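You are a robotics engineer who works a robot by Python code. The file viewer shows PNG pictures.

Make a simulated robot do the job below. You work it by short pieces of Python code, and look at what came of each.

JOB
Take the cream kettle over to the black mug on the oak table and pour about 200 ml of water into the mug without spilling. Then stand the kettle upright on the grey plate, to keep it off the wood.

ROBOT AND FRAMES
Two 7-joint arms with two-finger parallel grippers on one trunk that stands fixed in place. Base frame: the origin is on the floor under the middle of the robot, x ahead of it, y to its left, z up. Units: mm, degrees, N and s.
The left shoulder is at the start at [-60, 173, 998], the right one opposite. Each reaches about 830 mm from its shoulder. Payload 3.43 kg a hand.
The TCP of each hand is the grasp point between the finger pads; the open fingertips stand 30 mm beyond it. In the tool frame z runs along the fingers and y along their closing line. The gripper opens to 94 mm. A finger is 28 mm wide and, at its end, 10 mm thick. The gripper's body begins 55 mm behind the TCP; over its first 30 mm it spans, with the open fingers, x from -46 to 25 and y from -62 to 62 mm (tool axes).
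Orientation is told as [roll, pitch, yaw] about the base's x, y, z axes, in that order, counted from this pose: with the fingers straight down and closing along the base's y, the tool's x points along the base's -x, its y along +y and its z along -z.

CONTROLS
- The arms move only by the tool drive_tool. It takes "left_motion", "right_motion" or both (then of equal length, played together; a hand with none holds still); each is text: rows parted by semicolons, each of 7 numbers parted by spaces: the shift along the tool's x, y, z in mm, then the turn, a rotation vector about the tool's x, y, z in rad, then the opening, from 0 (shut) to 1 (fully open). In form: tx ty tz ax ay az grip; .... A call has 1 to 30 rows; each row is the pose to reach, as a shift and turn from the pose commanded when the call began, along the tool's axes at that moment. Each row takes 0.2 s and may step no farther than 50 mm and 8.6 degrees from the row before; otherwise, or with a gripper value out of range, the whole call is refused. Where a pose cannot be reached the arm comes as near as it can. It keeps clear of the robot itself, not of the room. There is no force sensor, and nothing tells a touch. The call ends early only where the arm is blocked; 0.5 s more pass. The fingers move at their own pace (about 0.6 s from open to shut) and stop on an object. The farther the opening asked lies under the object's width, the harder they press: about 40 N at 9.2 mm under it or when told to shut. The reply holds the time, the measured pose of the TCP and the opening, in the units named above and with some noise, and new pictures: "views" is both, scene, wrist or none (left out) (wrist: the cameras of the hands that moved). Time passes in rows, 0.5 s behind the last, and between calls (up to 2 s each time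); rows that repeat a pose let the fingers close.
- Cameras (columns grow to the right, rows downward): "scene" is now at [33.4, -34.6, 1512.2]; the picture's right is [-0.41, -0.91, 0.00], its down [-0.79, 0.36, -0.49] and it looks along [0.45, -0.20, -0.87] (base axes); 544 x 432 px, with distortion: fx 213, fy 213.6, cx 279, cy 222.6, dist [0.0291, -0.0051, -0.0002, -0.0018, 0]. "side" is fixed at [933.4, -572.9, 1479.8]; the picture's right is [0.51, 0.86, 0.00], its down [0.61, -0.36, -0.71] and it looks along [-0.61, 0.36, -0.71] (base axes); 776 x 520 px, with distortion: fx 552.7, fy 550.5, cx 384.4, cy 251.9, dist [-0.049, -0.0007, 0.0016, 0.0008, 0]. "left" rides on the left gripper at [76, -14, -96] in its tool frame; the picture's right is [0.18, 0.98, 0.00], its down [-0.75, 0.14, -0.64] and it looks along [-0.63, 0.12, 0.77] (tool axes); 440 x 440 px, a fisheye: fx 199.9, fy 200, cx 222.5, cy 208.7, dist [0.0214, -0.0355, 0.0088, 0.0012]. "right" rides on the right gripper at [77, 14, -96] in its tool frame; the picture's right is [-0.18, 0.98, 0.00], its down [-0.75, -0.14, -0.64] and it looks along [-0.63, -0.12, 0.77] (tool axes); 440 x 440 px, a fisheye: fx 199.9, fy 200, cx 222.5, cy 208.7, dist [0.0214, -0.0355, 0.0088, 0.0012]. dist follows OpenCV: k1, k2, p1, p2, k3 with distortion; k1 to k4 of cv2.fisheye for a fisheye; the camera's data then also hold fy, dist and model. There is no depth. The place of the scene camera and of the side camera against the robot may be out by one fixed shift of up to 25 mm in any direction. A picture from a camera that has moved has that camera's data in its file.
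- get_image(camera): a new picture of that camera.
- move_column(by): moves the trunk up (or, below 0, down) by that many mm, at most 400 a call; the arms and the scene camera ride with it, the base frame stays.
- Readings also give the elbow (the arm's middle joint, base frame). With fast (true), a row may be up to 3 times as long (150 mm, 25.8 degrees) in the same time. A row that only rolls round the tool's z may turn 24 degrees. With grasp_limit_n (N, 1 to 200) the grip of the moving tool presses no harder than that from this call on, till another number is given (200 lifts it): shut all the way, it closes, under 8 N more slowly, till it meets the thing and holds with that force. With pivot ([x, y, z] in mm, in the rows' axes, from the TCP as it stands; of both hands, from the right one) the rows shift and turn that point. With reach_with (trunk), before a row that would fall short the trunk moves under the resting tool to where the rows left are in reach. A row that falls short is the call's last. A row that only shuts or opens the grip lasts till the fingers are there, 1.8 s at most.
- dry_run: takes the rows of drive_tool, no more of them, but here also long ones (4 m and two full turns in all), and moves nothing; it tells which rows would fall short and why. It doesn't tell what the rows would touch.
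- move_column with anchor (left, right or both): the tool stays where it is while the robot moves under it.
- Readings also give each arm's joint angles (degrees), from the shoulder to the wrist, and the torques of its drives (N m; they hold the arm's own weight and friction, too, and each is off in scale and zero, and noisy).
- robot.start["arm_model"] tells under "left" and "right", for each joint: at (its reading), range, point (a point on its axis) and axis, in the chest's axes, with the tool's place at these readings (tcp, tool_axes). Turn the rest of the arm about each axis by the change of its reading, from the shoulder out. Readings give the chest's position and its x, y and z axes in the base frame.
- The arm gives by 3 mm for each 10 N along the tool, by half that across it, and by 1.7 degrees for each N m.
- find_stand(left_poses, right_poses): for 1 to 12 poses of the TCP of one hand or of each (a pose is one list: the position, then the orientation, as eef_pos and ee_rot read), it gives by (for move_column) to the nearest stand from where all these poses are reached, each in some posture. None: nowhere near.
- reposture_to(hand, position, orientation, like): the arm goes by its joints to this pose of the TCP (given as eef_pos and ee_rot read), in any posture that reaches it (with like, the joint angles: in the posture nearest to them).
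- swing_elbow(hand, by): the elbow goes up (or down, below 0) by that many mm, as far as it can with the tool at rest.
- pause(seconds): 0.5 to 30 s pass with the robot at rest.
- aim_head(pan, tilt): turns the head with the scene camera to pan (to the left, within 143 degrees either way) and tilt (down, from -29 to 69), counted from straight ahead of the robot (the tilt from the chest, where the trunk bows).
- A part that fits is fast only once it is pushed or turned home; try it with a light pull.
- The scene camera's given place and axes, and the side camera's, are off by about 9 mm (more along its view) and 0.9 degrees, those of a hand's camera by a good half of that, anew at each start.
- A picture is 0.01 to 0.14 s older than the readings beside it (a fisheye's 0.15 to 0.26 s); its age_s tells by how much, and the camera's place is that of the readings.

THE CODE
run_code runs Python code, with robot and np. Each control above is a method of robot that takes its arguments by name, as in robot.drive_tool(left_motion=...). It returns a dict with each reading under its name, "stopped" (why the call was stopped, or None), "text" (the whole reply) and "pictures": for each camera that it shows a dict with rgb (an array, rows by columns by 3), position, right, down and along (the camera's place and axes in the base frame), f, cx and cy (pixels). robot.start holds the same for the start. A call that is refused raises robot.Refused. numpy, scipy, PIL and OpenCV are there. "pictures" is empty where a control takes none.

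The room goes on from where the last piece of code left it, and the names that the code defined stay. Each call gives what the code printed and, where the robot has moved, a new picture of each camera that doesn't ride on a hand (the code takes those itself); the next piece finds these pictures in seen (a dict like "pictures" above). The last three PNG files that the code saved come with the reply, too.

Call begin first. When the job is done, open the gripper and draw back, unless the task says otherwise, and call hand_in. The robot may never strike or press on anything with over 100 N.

Request:
begin()

```text
The code runs in /workdir/runs/start0.
time_s: 0.0
left_eef_pos: [297.1, -7.9, 1106.2]
left_ee_rot: [0.0, 0.0, 0.0]
left_width: 93.8
left_joint angles: [-39.5, 16.7, 5.5, 84.1, -21.7, 87.7, 45.9]
left_joint torques: [-4.31, -8.64, 3.42, -4.72, 0.02, 0.02, 0.03]
left_elbow: [80.7, 197.7, 1288.6]
right_eef_pos: [259.9, -342.5, 1091.3]
right_ee_rot: [0.0, 0.0, -0.2]
right_width: 93.8
right_joint angles: [9.5, -9.7, 0.9, 95.6, -18.3, 82.5, -9.5]
right_joint torques: [-1.2, -7.82, 2.41, -8.1, 0.04, 0.02, 0.02]
right_elbow: [-31.6, -280.4, 1305.3]
trunk travel left (down, up): [-275.0, 60.0]
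chest position: [-89.8, 0.9, 1001.9]
chest axes: [[0.9891, -0.0004, -0.1472], [0.0004, 1.0, 0.0], [0.1472, -0.0001, 0.9891]]
head pan, tilt: [-24.1, 60.4]
at 0 s; pictures: scene, side
```

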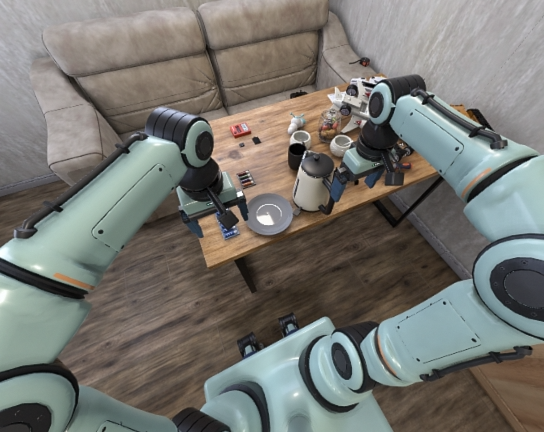

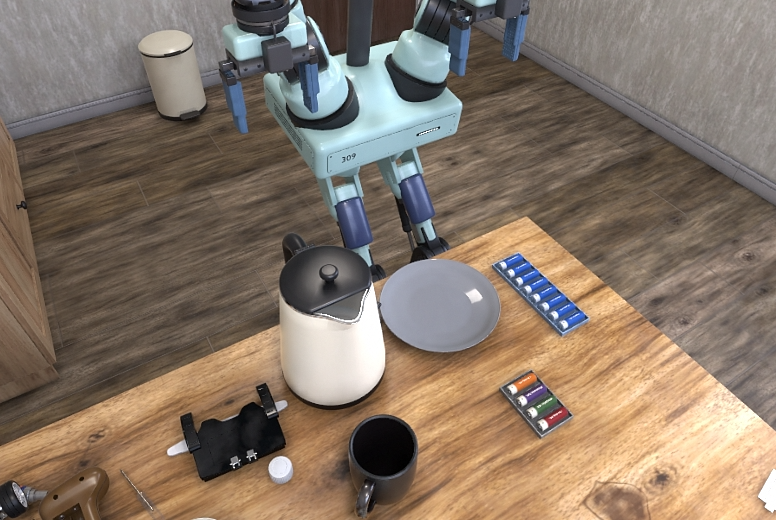

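```python
from PIL import Image
import cv2
s=robot.start
print(s.keys())
for k,v in s['pictures'].items():
    print(k,{a:b for a,b in v.items() if a!='rgb'})
print(s['arm_model'])
def save(p,name,box=None,sc=2):
    im=Image.fromarray(p['rgb'] if isinstance(p,dict) else p)
    if box: im=im.crop(box)
    im=im.resize((int(im.width*sc),int(im.height*sc)),Image.LANCZOS); im.save(name)
save(s['pictures']['scene'],'a.png',(180,60,480,280),4)
save(s['pictures']['side'],'b.png',(200,190,620,520),3)
r=robot.get_image(camera='right'); print(r.keys()); 
save(r['pictures']['right'],'c.png',None,2)
print({a:b for a,b in r['pictures']['right'].items() if a!='rgb'})
```

```text
dict_keys(['stopped', 'text', 'time_s', 'left_eef_pos', 'left_ee_rot', 'left_width', 'left_joint angles', 'left_joint torques', 'left_elbow', 'right_eef_pos', 'right_ee_rot', 'right_width', 'right_joint angles', 'right_joint torques', 'right_elbow', 'trunk travel left (down, up)', 'chest position', 'chest axes', 'head pan, tilt', 'pictures', 'arm_model'])
scene {'position': array([  33.4,  -34.6, 1512.2]), 'right': array([-0.4089, -0.9126,  0.    ]), 'down': array([-0.7938,  0.3556, -0.4933]), 'along': array([ 0.4502, -0.2017, -0.8698]), 'f': 213.0, 'cx': 279.0, 'cy': 222.6, 'fy': 213.6, 'dist': array([ 0.0291, -0.0051, -0.0002, -0.0018,  0.    ]), 'model': 'radial', 'age_s': 0.024}
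right {'position': array([ 183.3, -328.6, 1188.5]), 'right': array([1.844e-01, 9.828e-01, 2.000e-04]), 'down': array([ 0.7533, -0.1414,  0.6423]), 'along': array([ 0.6314, -0.1184, -0.7664]), 'f': 199.9, 'cx': 222.5, 'cy': 208.7, 'fy': 200.0, 'dist': array([ 0.0214, -0.0355,  0.0088,  0.0012]), 'model': 'fisheye', 'age_s': 0.192}
left {'position': array([ 221. ,  -22.6, 1202.5]), 'right': array([-0.1831,  0.9831, -0.0016]), 'down': array([0.7538, 0.1414, 0.6417]), 'along': array([ 0.631 ,  0.1164, -0.767 ]), 'f': 199.9, 'cx': 222.5, 'cy': 208.7, 'fy': 200.0, 'dist': array([ 0.0214, -0.0355,  0.0088,  0.0012]), 'model': 'fisheye', 'age_s': 0.201}
side {'position': array([ 933.4, -572.9, 1479.8]), 'right': array([0.5138, 0.8579, 0.    ]), 'down': array([ 0.6057, -0.3627, -0.7082]), 'along': array([-0.6076,  0.3639, -0.706 ]), 'f': 552.7, 'cx': 384.4, 'cy': 251.9, 'fy': 550.5, 'dist': array([-0.049 , -0.0007,  0.0016,  0.0008,  0.    ]), 'model': 'radial', 'age_s': 0.048}
{'left': {'at': [-39.53, 16.7, 5.52, 84.14, -21.73, 87.75, 45.91], 'range': [[-129.0, 129.0], [-84.0, 118.0], [-147.0, 147.0], [2.0, 147.0], [-164.0, 164.0], [-115.0, 115.0], [-172.0, 172.0]], 'point': [[30.0, 119.2, -148.5], [30.0, 173.4, 0.0], [51.4, 188.6, 93.1], [125.4, 197.7, 309.1], [196.8, 137.6, 349.2], [337.0, -7.7, 362.0], [347.3, -7.7, 292.8]], 'axis': [[0.0, 0.3429, 0.9394], [0.6365, 0.7245, -0.2645], [-0.2216, -0.1566, -0.9625], [0.7047, 0.6565, -0.2691], [-0.6931, 0.718, -0.0633], [0.7108, 0.6954, 0.1058], [-0.1472, 0.0, 0.9891]], 'slides': [False, False, False, False, False, False, False], 'tcp': [367.2, -7.7, 159.2], 'tool_axes': [[-0.9891, 0.0005, -0.1472], [0.0005, 1.0, 0.0001], [0.1472, 0.0, -0.9891]]}, 'right': {'at': [9.49, -9.66, 0.85, 95.63, -18.27, 82.48, -9.55], 'range': [[-129.0,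 129.0], [-84.0, 118.0], [-147.0, 147.0], [2.0, 147.0], [-164.0, 164.0], [-115.0, 115.0], [-172.0, 172.0]], 'point': [[30.0, -119.2, -148.5], [30.0, -173.4, 0.0], [14.0, -203.6, 90.5], [11.2, -281.0, 305.4], [102.7, -308.4, 340.2], [302.3, -341.8, 343.2], [312.6, -341.8, 274.0]], 'axis': [[0.0, 0.3429, -0.9394], [0.1649, 0.9265, 0.3382], [-0.1655, -0.312, 0.9356], [0.1504, 0.9295, 0.3366], [0.9862, -0.1649, 0.0147], [0.1645, 0.9861, 0.0244], [0.1473, -0.0001, -0.9891]], 'slides': [False, False, False, False, False, False, False], 'tcp': [332.5, -341.8, 140.4], 'tool_axes': [[-0.9891, 0.0005, -0.1473], [0.0005, 1.0, 0.0], [0.1473, -0.0001, -0.9891]]}}
dict_keys(['stopped', 'text', 'taken', 'pictures'])
{'position': array([ 183.3, -328.6, 1188.5]), 'right': array([1.844e-01, 9.828e-01, 2.000e-04]), 'down': array([ 0.7533, -0.1414,  0.6423]), 'along': array([ 0.6314, -0.1184, -0.7664]), 'f': 199.9, 'cx': 222.5, 'cy': 208.7, 'fy': 200.0, 'dist': array([ 0.0214, -0.0355,  0.0088,  0.0012]), 'model': 'fisheye', 'age_s': 0.192}
at 0 s; pictures: a.png, b.png, c.png
```

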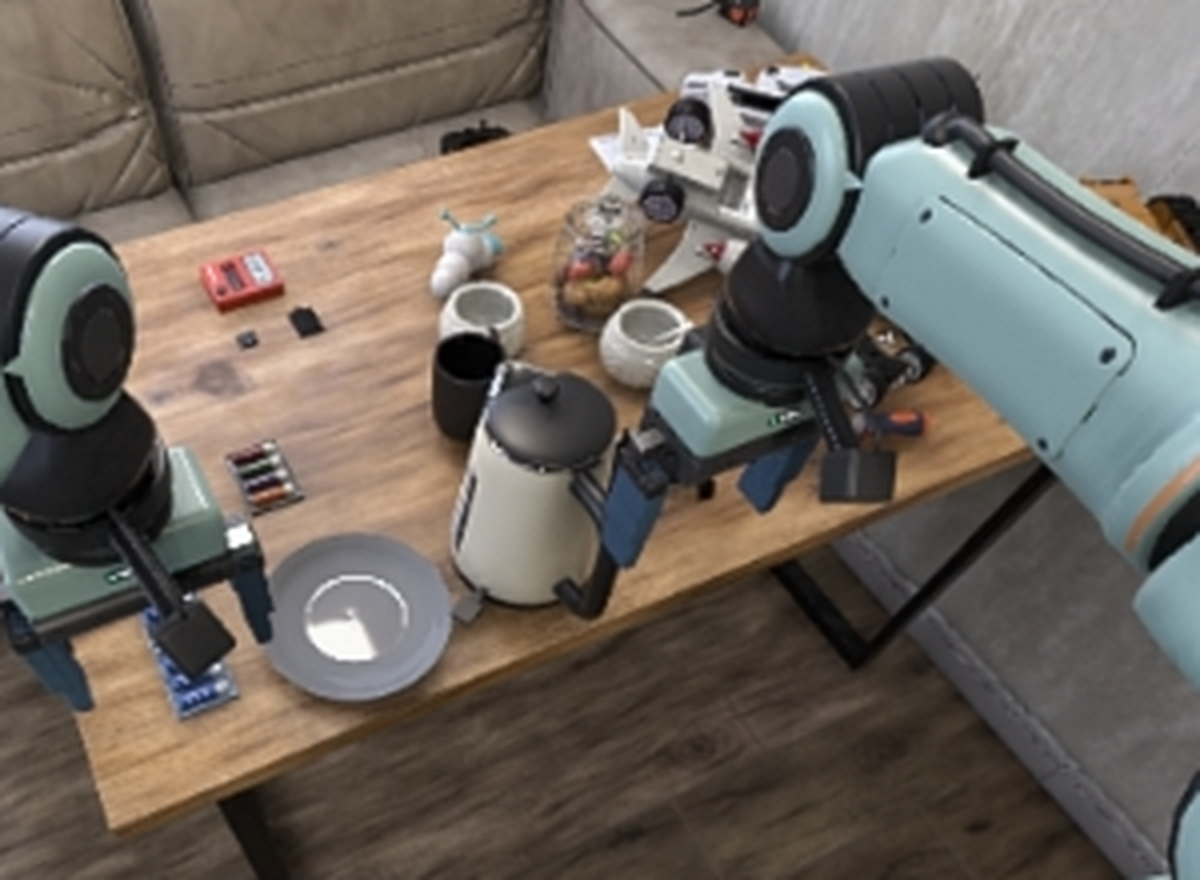

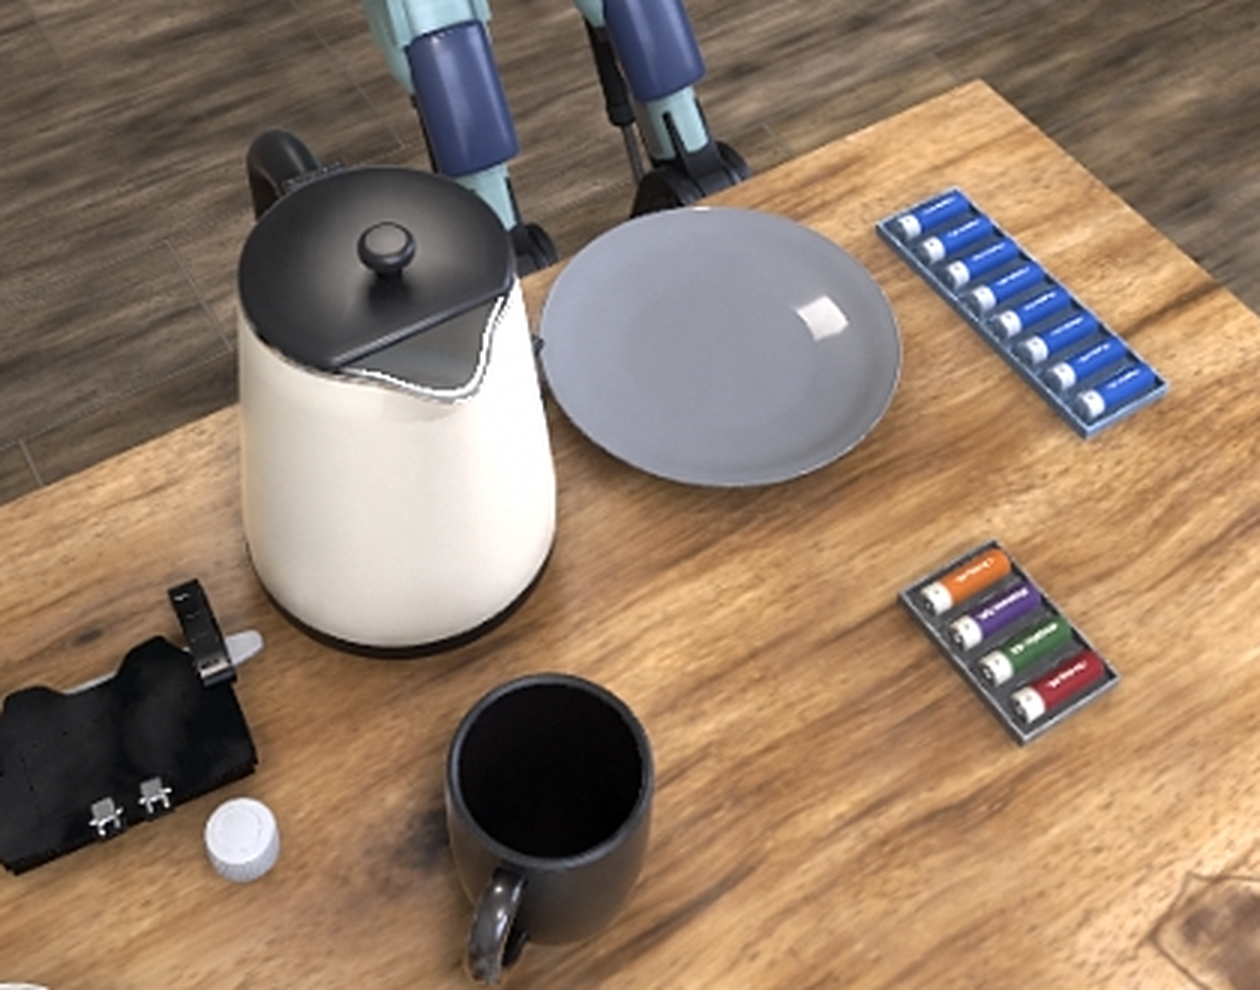

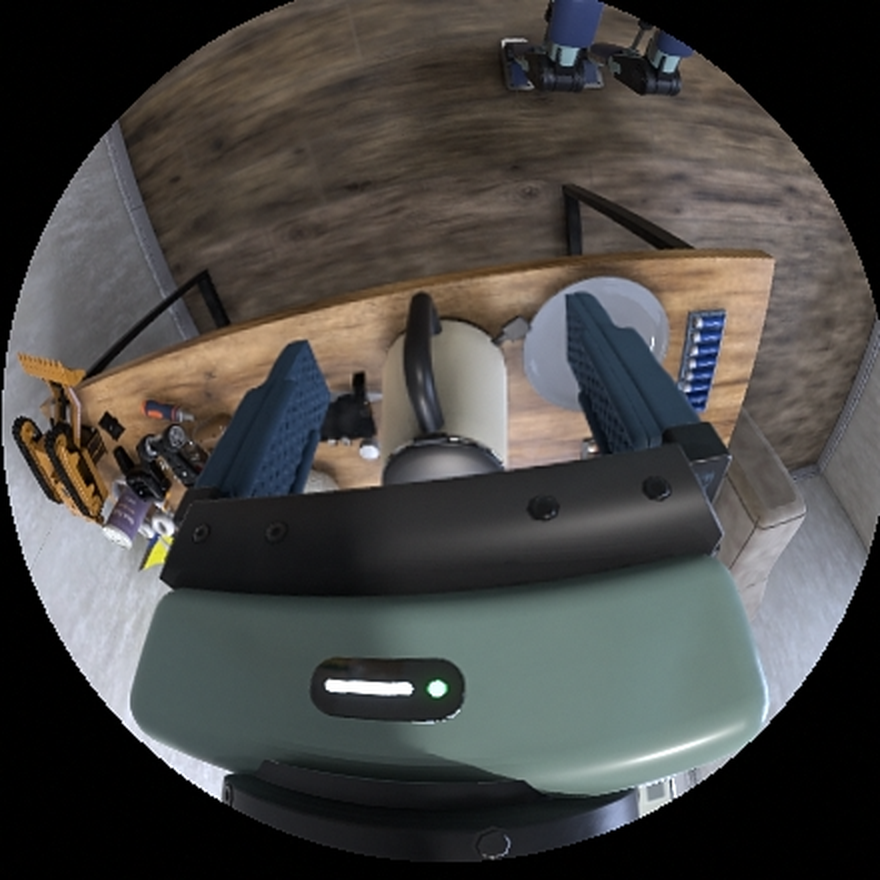

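```python
from scipy.spatial.transform import Rotation as Rot
from scipy.optimize import least_squares
np.set_printoptions(precision=2,suppress=True,linewidth=150)
def K(p): return np.array([[p['f'],0,p['cx']],[0,p.get('fy',p['f']),p['cy']],[0,0,1.]])
def RC(p):
    M=np.array([p['right'],p['down'],p['along']],float)
    u,_,vt=np.linalg.svd(M); return u@vt
def ray(p,u,v):
    pt=np.array([[[u,v]]],float)
    if p['model']=='fisheye':
        x=(u-p['cx'])/p['f']; y=(v-p['cy'])/p['fy']; rd=np.hypot(x,y); k=p['dist']; th=rd
        for i in range(30):
            f=th*(1+k[0]*th**2+k[1]*th**4+k[2]*th**6+k[3]*th**8)-rd
            df=1+3*k[0]*th**2+5*k[1]*th**4+7*k[2]*th**6+9*k[3]*th**8
            th-=f/df
        d=np.array([np.sin(th)*x/max(rd,1e-9),np.sin(th)*y/max(rd,1e-9),np.cos(th)])
    else:
        q=cv2.undistortPointsIter(pt,K(p),np.array(p['dist']),None,None,(3,100,1e-9))[0,0]
        d=np.array([q[0],q[1],1.]); d/=np.linalg.norm(d)
    return np.array(p['position'],float), RC(p).T@d
def proj(p,X):
    X=np.atleast_2d(np.array(X,float)); c=(X-p['position'])@RC(p).T
    if p['model']=='fisheye':
        r=np.hypot(c[:,0],c[:,1]); th=np.arctan2(r,c[:,2]); k=p['dist']
        rd=th*(1+k[0]*th**2+k[1]*th**4+k[2]*th**6+k[3]*th**8)
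        return np.stack([p['cx']+p['f']*rd*c[:,0]/r,p['cy']+p['fy']*rd*c[:,1]/r],1)
    return cv2.projectPoints(c,np.zeros(3),np.zeros(3),K(p),np.array(p['dist']))[0][:,0]
def tri(*obs):
    A=np.zeros((3,3));b=np.zeros(3);rs=[]
    for p,u,v in obs:
        o,d=ray(p,u,v);M=np.eye(3)-np.outer(d,d);A+=M;b+=M@o;rs.append((o,M))
    X=np.linalg.solve(A,b)
    return X,[round(float(np.linalg.norm(M@(X-o))),1) for o,M in rs]
def onz(p,u,v,z):
    o,d=ray(p,u,v); return o+d*(z-o[2])/d[2]
P0=s['pictures']
sc,sd,wl,wr=P0['scene'],P0['side'],P0['left'],P0['right']
A=lambda x,y:(sc,180+x/4-.5,60+y/4-.5)
B=lambda x,y:(sd,200+x/3-.5,190+y/3-.5)
C=lambda x,y:(wr,x/2-.5,y/2-.5)
print('table corner',tri(A(115,833),B(980,81),C(773,259)))
print('knob',tri(A(545,385),B(386,243)))
print('mug',tri(A(468,354),B(551,769)))
print('plate',tri(A(358,617),B(720,346)))
print('spout',tri(A(503,365),B(465,400)))
print('batt',tri(A(302,497),B(899,596)))
print('batt',tri(A(273,441),B(1022,742)))
save(wl,'c.png',None,2)
save(wr,'d.png',(170,120,300,250),7)
```

```text
table corner (array([357.05, 105.06, 743.36]), [6.6, 2.2, 7.9])
knob (array([ 498.19, -388.21,  979.85]), [4.5, 4.5])
mug (array([ 679.96, -415.53,  857.51]), [6.3, 6.3])
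plate (array([ 474.22, -188.65,  765.1 ]), [1.6, 1.6])
spout (array([ 564.56, -387.19,  947.56]), [5.9, 5.9])
batt (array([ 648.9 , -197.14,  757.62]), [5.4, 5.4])
batt (array([ 740.02, -196.75,  758.05]), [6.3, 6.3])
at 0 s; pictures: c.png, d.png
```

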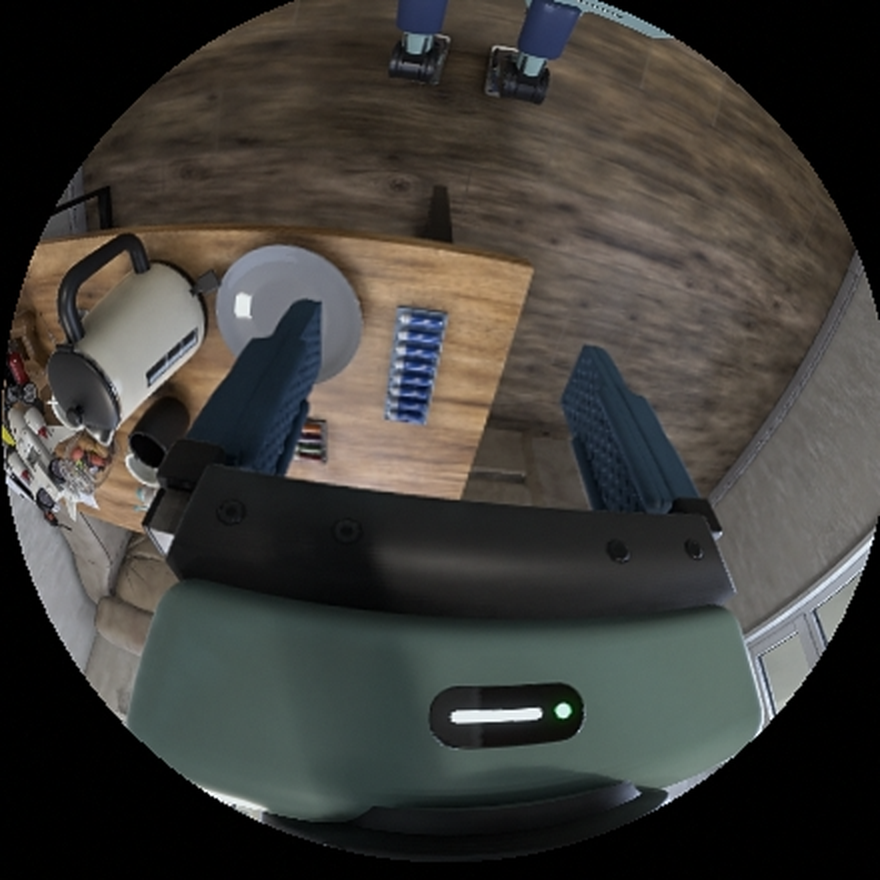

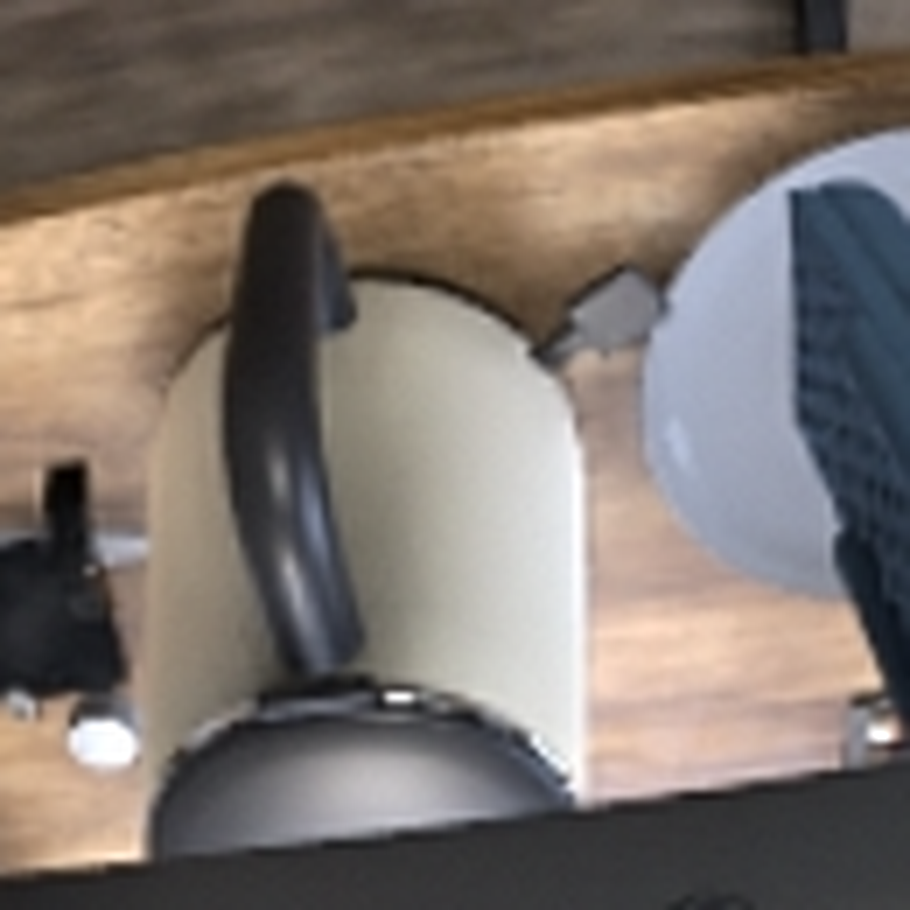

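```python
R0=np.diag([-1.,1,-1])
def e2R(e): return Rot.from_euler('xyz',e,degrees=True).as_matrix()@R0
def R2e(R): return Rot.from_matrix(R@R0).as_euler('xyz',degrees=True)
cmd={h:[np.array(s[h+'_eef_pos'],float),e2R(s[h+'_ee_rot']),1.0] for h in('left','right')}
last=s
def sync(h,r):
    cmd[h][0]=np.array(r[h+'_eef_pos'],float);cmd[h][1]=e2R(r[h+'_ee_rot'])
def rows_for(h,poses):
    p0,Rr,_=cmd[h]; out=[]
    for p,R,g in poses:
        t=Rr.T@(np.array(p)-p0); a=Rot.from_matrix(Rr.T@R).as_rotvec()
        out.append(' '.join(['%.3f'%x for x in t]+['%.6f'%x for x in a]+['%.4f'%g]))
    return ';'.join(out)
def interp(p0,Ra,p1,Rb,g,step=30,ast=6,n=None,smooth=False):
    p1=np.array(p1,float); rv=Rot.from_matrix(Ra.T@Rb).as_rotvec()
    if n is None: n=max(1,int(np.ceil(max(np.linalg.norm(p1-p0)/step,np.degrees(np.linalg.norm(rv))/ast)*(1.57 if smooth else 1))))
    ts=np.arange(1,n+1)/n
    if smooth: ts=(1-np.cos(np.pi*ts))/2
    return [(p0+(p1-p0)*t,Ra@Rot.from_rotvec(rv*t).as_matrix(),g) for t in ts]
def show(r,h):
    print('t',r['time_s'],h,r[h+'_eef_pos'],r[h+'_ee_rot'],'w',r[h+'_width'],'q',r[h+'_joint angles'],'tau',r[h+'_joint torques'],'elb',r[h+'_elbow'],'STOP:',r['stopped'])
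def play(h,poses,views='none',quiet=False,**kw):
    global last
    for i in range(0,len(poses),30):
        ch=poses[i:i+30]
        r=robot.drive_tool(**{h+'_motion':rows_for(h,ch)},views=views,**kw); last=r
        cmd[h]=[np.array(ch[-1][0],float),ch[-1][1],ch[-1][2]]
        if r['stopped']:
            print(r['text']); sync(h,r); break
    if not quiet: show(r,h)
    return r
def goto(h,p,R=None,g=None,step=30,ast=6,n=None,smooth=False,**kw):
    R=cmd[h][1] if R is None else R; g=cmd[h][2] if g is None else g
    return play(h,interp(cmd[h][0],cmd[h][1],p,R,g,step,ast,n,smooth),**kw)
def dry(h,poses):
    r=robot.dry_run(**{h+'_motion':rows_for(h,poses)}); print(r['text']); return r
def lookR(z,xhint):
    z=np.array(z,float);z/=np.linalg.norm(z);x=np.array(xhint,float);x-=z*(x@z);x/=np.linalg.norm(x)
    return np.stack([x,np.cross(z,x),z],1)
def pic(c): return robot.get_image(camera=c)['pictures'][c]
for nm,p,R in [('down',[470,-150,1020],lookR([0,-1,-1],[-1,0,0])),('camup',[470,-150,1000],lookR([0.2,-1,-0.6],[0,0,1])),('camdown',[470,-130,1020],lookR([0.2,-1,-0.8],[0,0,-1]))]:
    print(nm,R2e(R)); dry('left',interp(cmd['left'][0],cmd['left'][1],p,R,1,n=20))
```

```text
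down [-45.   0.   0.]
every row is in reach
camup [ -0.    59.53 101.31]
every row is in reach
camdown [  0.   -51.89 -78.69]
every row is in reach
at 0 s; pictures: scene, side
```

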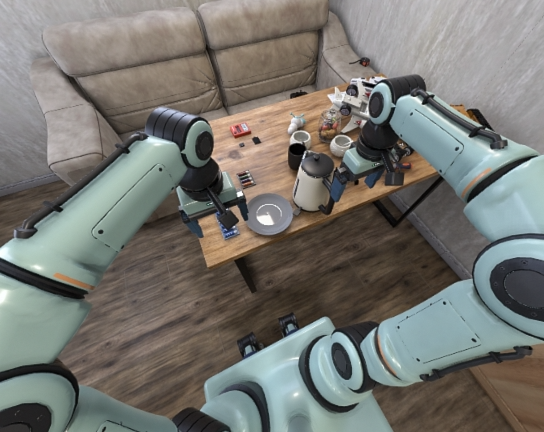

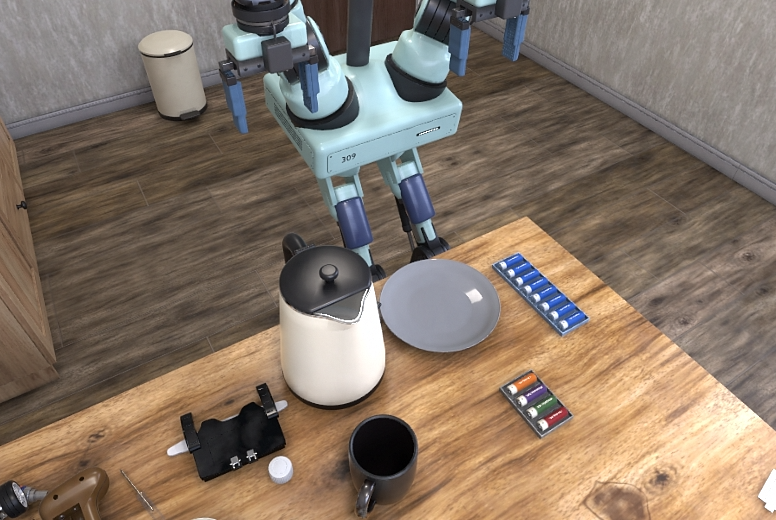

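```python
V={}
goto('left',[470,-150,1000],lookR([0.2,-1,-0.6],[0,0,1]),step=40,ast=8)
V['l1']=pic('left'); save(V['l1'],'a.png',None,2)
goto('left',[490,-210,870],lookR([0.05,-1,-0.45],[0,0,1]),step=30,ast=8)
V['l2']=pic('left'); save(V['l2'],'b.png',None,2)
```

```text
t 3.7 left [470.5, -149.8, 999.8] [0.3, 59.5, 101.4] w 93.8 q [-18.7, 40.6, 6.9, 77.2, 42.0, 38.7, 88.3] tau [-6.28, -14.34, 4.63, -5.2, 0.74, 0.0, -0.08] elb [194.3, 174.3, 1200.4] STOP: None
t 5.5 left [489.3, -207.9, 870.6] [-0.1, 65.7, 92.8] w 93.8 q [-13.5, 65.9, 13.7, 58.5, 44.5, 43.1, 73.0] tau [-7.42, -16.43, 5.46, -4.24, 0.81, 0.41, -0.06] elb [254.7, 132.7, 1075.9] STOP: None
at 5 s; pictures: scene, side, a.png, b.png
```

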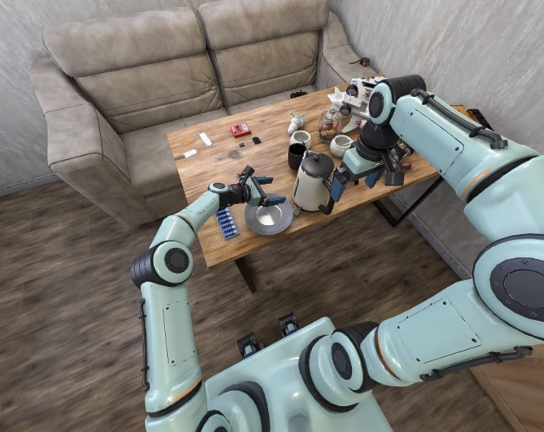

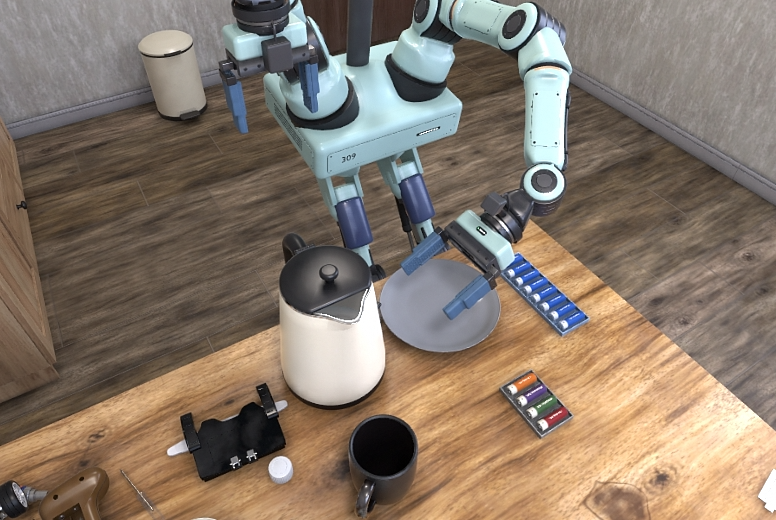

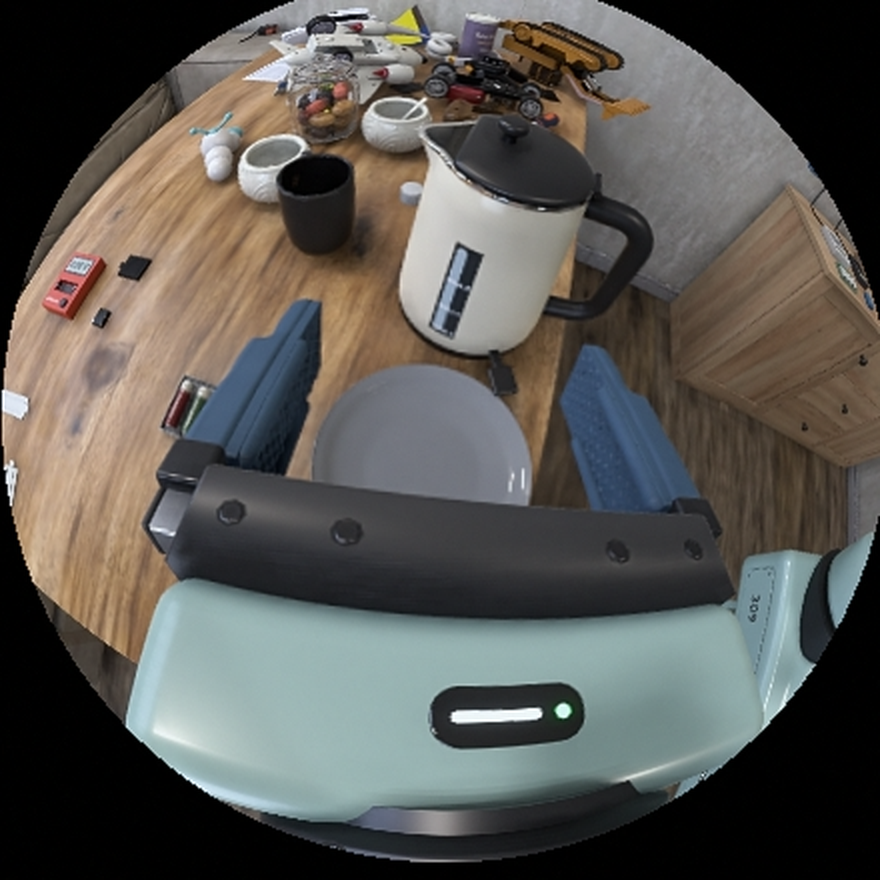

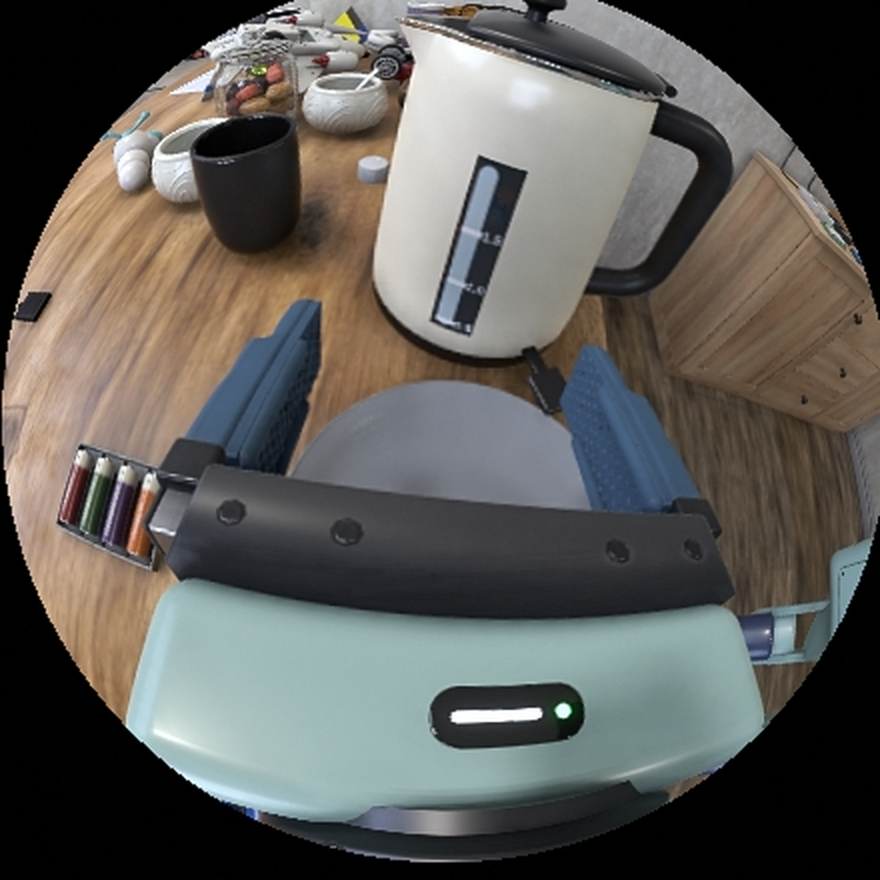

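```python
goto('left',[495,-255,850],lookR([0.0,-1,-0.5],[0,0,1]),step=20,ast=8)
V['l3']=pic('left'); save(V['l3'],'a.png',None,2); save(V['l3'],'b.png',(180,30,310,190),6)
save(V['l2'],'c.png',(190,60,290,190),7)
```

```text
t 6.6 left [495.4, -255.1, 850.3] [0.4, 63.6, 90.1] w 93.8 q [-20.4, 77.5, 9.0, 38.2, 40.2, 50.5, 82.3] tau [-8.43, -17.02, 3.71, -4.8, 0.88, 0.09, 0.04] elb [246.2, 74.9, 1024.0] STOP: None
at 7 s; pictures: scene, side, a.png, b.png, c.png
```

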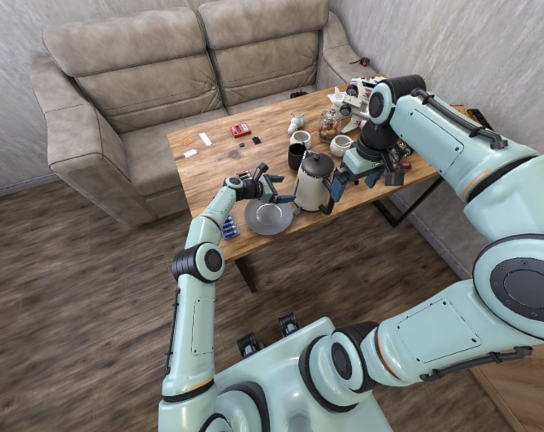

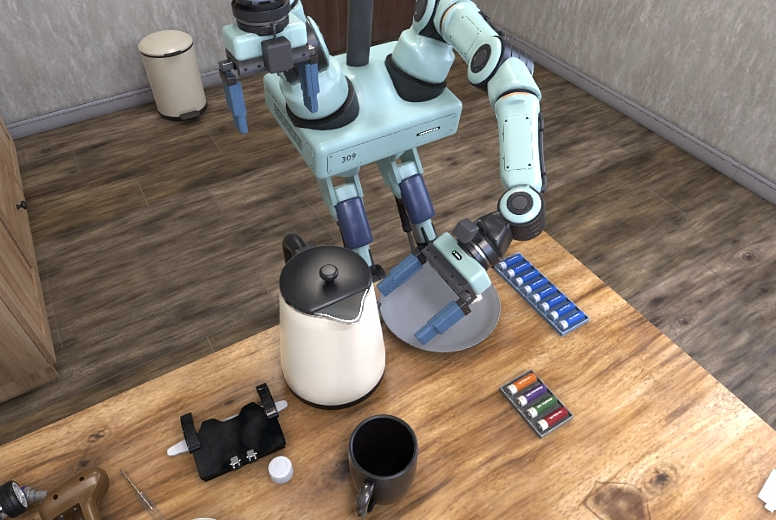

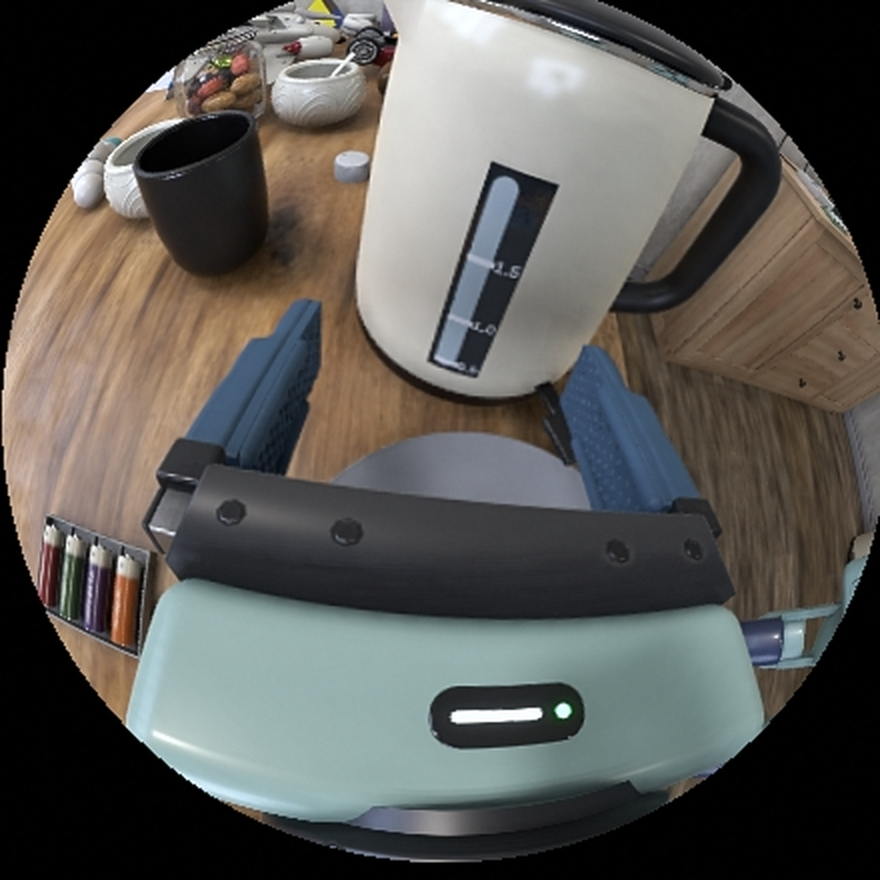

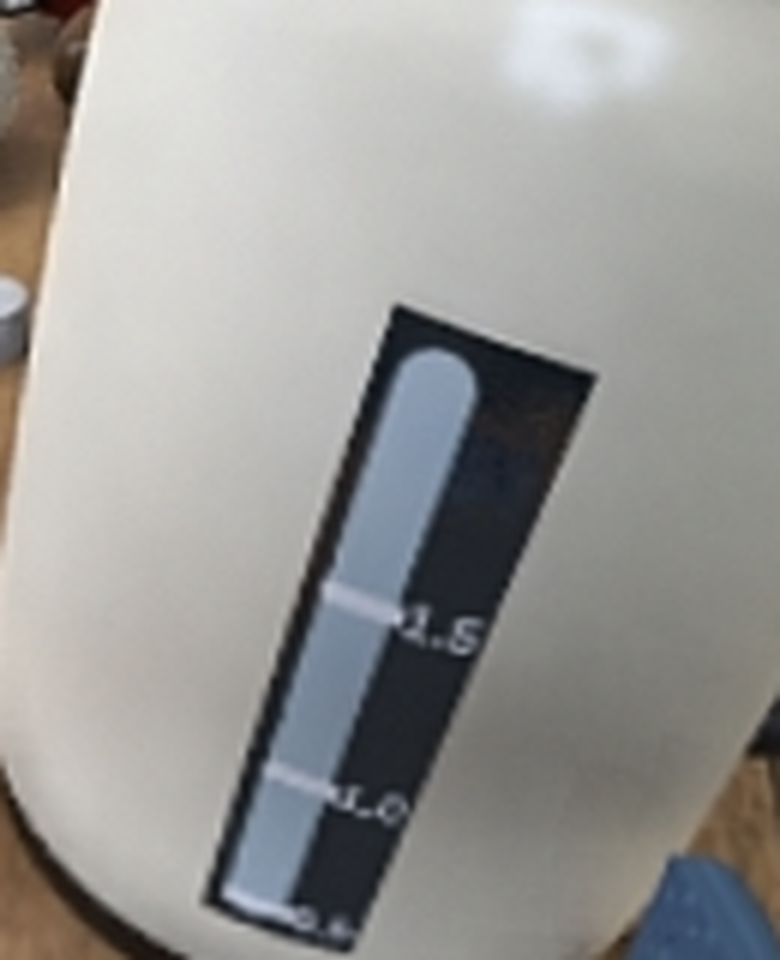

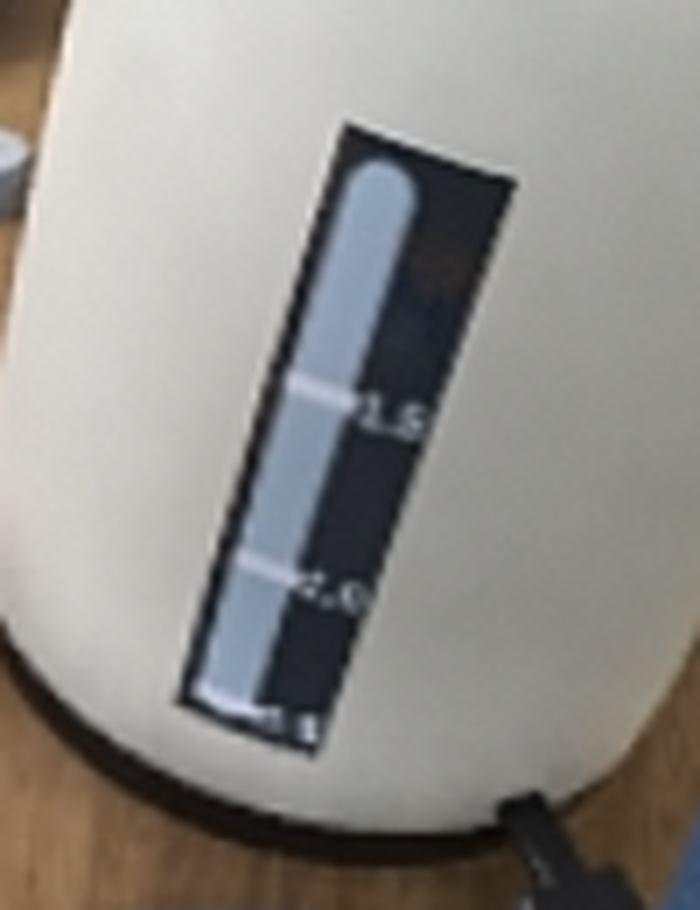

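```python
goto('left',[500,-200,900],lookR([0.2,-1,-0.5],[0,0,1]),step=30,ast=8)
cands=[([610,-260,880],lookR([0.5,-1,-0.5],[0,0,1])),([630,-290,980],lookR([0.3,-0.6,-1],[0.3,-1,0])),([600,-270,1060],lookR([0.0,-0.8,-1],[0.,-1,0]))]
for p,R in cands:
    dry('left',interp(cmd['left'][0],cmd['left'][1],p,R,1,n=10))
print(last['chest position'],last['trunk travel left (down, up)'])
```

```text
t 7.9 left [498.9, -199.3, 901.6] [0.0, 63.8, 101.1] w 93.8 q [-14.2, 58.7, 13.8, 66.7, 46.9, 33.4, 76.1] tau [-6.43, -16.58, 5.46, -4.02, 0.76, 0.23, -0.09] elb [244.2, 145.5, 1111.4] STOP: None
left hand would fall short: row 9, 10 (row 9: the arm is stretched; short by 15.0 mm and 1.0 degrees; the last pose is in reach with the trunk moved by 50.0 mm; with reach_with the robot looks for a place from which the rows are in reach)
left hand would fall short: row 5, 6, 7, 8, 9, 10 (row 5: the arm is stretched; short by 20.0 mm and 3.0 degrees; no clear posture reaches the last pose from here; with reach_with the robot looks for a place from which the rows are in reach)
left hand would fall short: row 4, 5, 6, 7, 8, 9, 10 (row 4: the arm is stretched; short by 7.0 mm and 1.0 degrees; no clear posture reaches the last pose from here; with reach_with the robot looks for a place from which the rows are in reach)
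[-89.7, 0.8, 1001.9] [-275.0, 60.0]
at 8 s; pictures: scene, side
```

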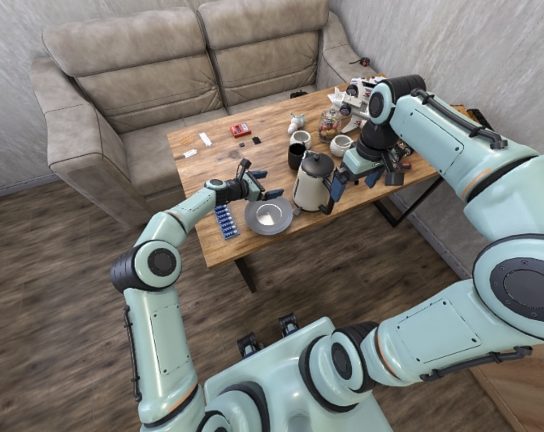

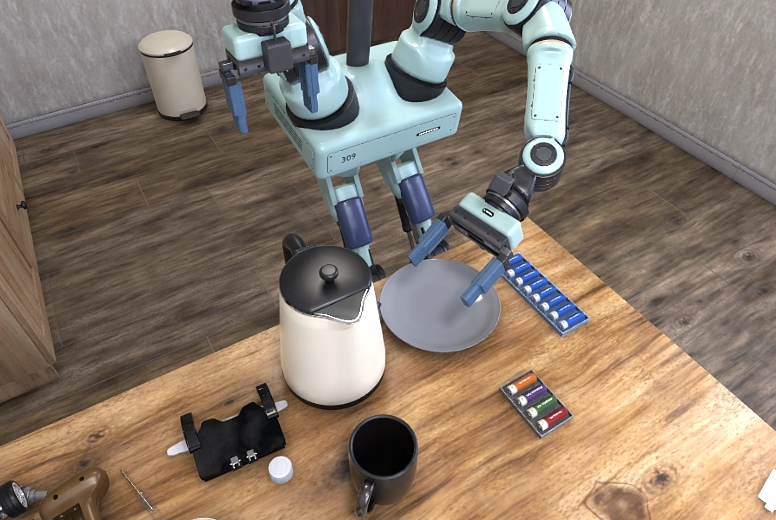

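```python
V['l4']=pic('left')
def trygo(h,p,R,**kw):
    r=robot.dry_run(**{h+'_motion':rows_for(h,interp(cmd[h][0],cmd[h][1],p,R,cmd[h][2],n=10))})
    if 'every row is in reach' in r['text']:
        goto(h,p,R,**kw); return True
    print('NO',r['text']); return False
if trygo('left',[595,-245,870],lookR([0.55,-1,-0.5],[0,0,1])):
    V['l5']=pic('left'); save(V['l5'],'a.png',None,2)
if trygo('left',[585,-235,990],lookR([0.5,-0.9,-0.8],[0,0,1])):
    V['l6']=pic('left'); save(V['l6'],'b.png',None,2)
if trygo('left',[600,-120,900],lookR([0.1,-1,-0.5],[0,0,1])):
    V['l7']=pic('left'); save(V['l7'],'c.png',None,2)
```

```text
t 9.4 left [594.7, -247.0, 871.3] [0.3, 66.3, 119.1] w 93.8 q [-23.9, 84.0, 0.9, 22.4, 45.4, 31.8, 100.3] tau [-8.47, -17.59, 2.17, -5.78, 0.68, -0.2, 0.05] elb [241.4, 48.3, 996.9] STOP: None
NO left hand would fall short: row 7, 8, 9, 10 (row 7: the arm is stretched; short by 12.0 mm and 1.0 degrees; the last pose is in reach with the trunk moved by 50.0 mm; with reach_with the robot looks for a place from which the rows are in reach)
NO left hand would fall short: row 5, 6, 7, 8, 9, 10 (row 5: the arm is stretched; short by 14.0 mm and 2.0 degrees; the last pose is in reach with the trunk moved by 50.0 mm; with reach_with the robot looks for a place from which the rows are in reach)
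at 9 s; pictures: scene, side, a.png
```

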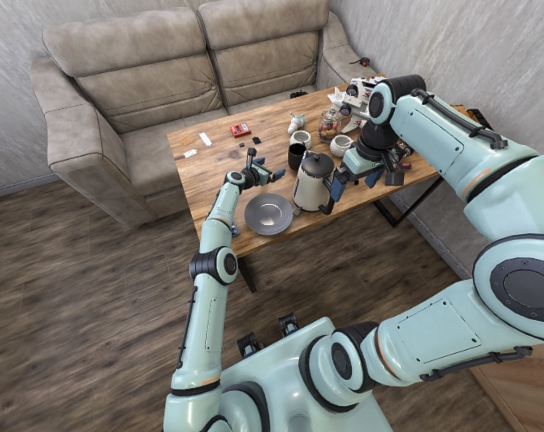

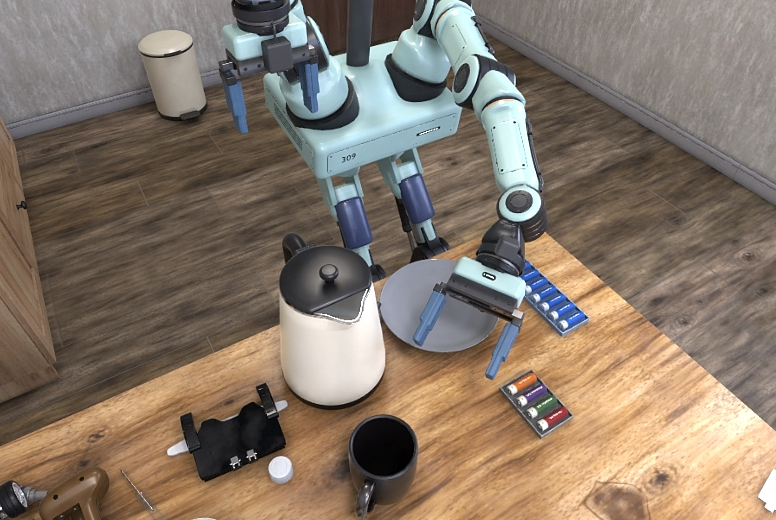

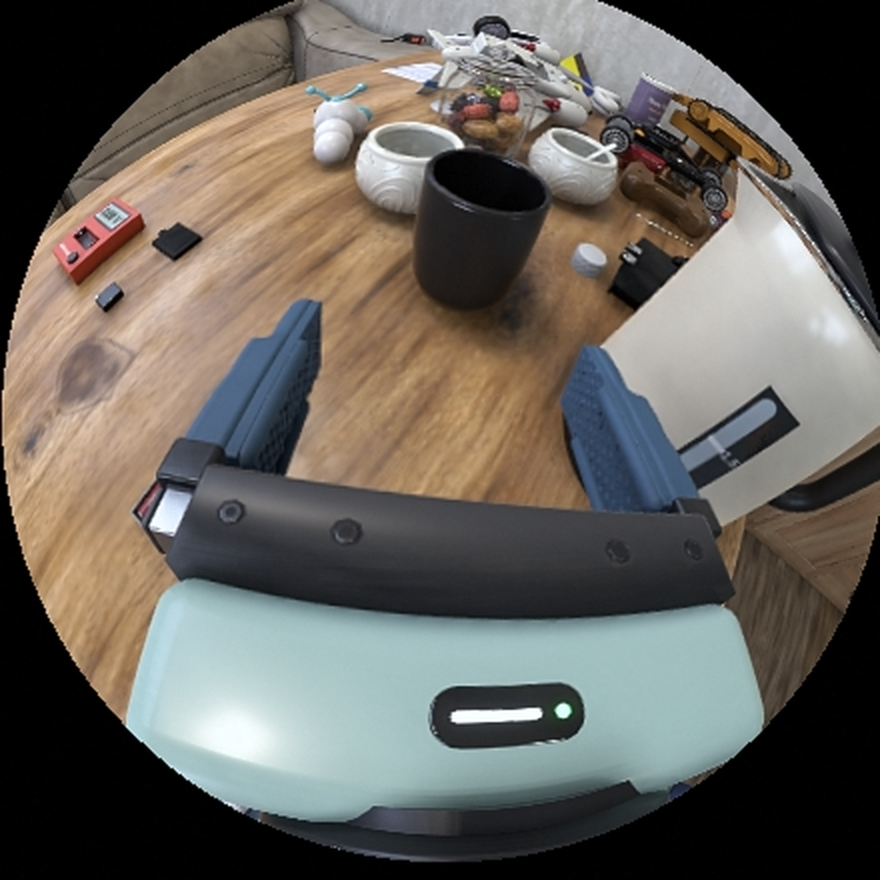

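```python
goto('left',[480,-60,920],lookR([0.3,-1,-0.5],[0,0,1]))
V['l6']=pic('left')
V['r0']=wr; V['l0']=wl
if trygo('right',[420,-390,1130],lookR([0.6,0,-1],[-1,0,0]),step=40,ast=8):
    V['r1']=pic('right'); save(V['r1'],'a.png',None,2)
if trygo('right',[600,-400,1080],lookR([0.6,-0.1,-1],[-1,0,0]),step=40,ast=8):
    V['r2']=pic('right'); save(V['r2'],'b.png',None,2)
save(V['l6'],'c.png',None,2)
```

```text
t 11.7 left [480.1, -60.0, 919.3] [-0.4, 64.6, 106.3] w 93.8 q [5.5, 42.3, 22.3, 90.0, 52.8, 31.6, 63.0] tau [-5.93, -14.95, 5.71, -3.89, 0.43, 0.59, 0.03] elb [208.5, 257.9, 1160.3] STOP: None
t 13.5 right [422.4, -388.6, 1131.7] [0.2, -30.9, 0.1] w 93.8 q [10.6, 2.8, -3.1, 75.8, -6.9, 58.6, -19.7] tau [-2.12, -11.98, 2.37, -8.73, 0.17, -0.45, 0.02] elb [35.9, -295.4, 1284.4] STOP: None
NO right hand would fall short: row 9, 10 (row 9: the arm is stretched; short by 12.0 mm and 0.0 degrees; the last pose is in reach with the trunk moved by 50.0 mm; with reach_with the robot looks for a place from which the rows are in reach)
at 13 s; pictures: scene, side, a.png, c.png
```

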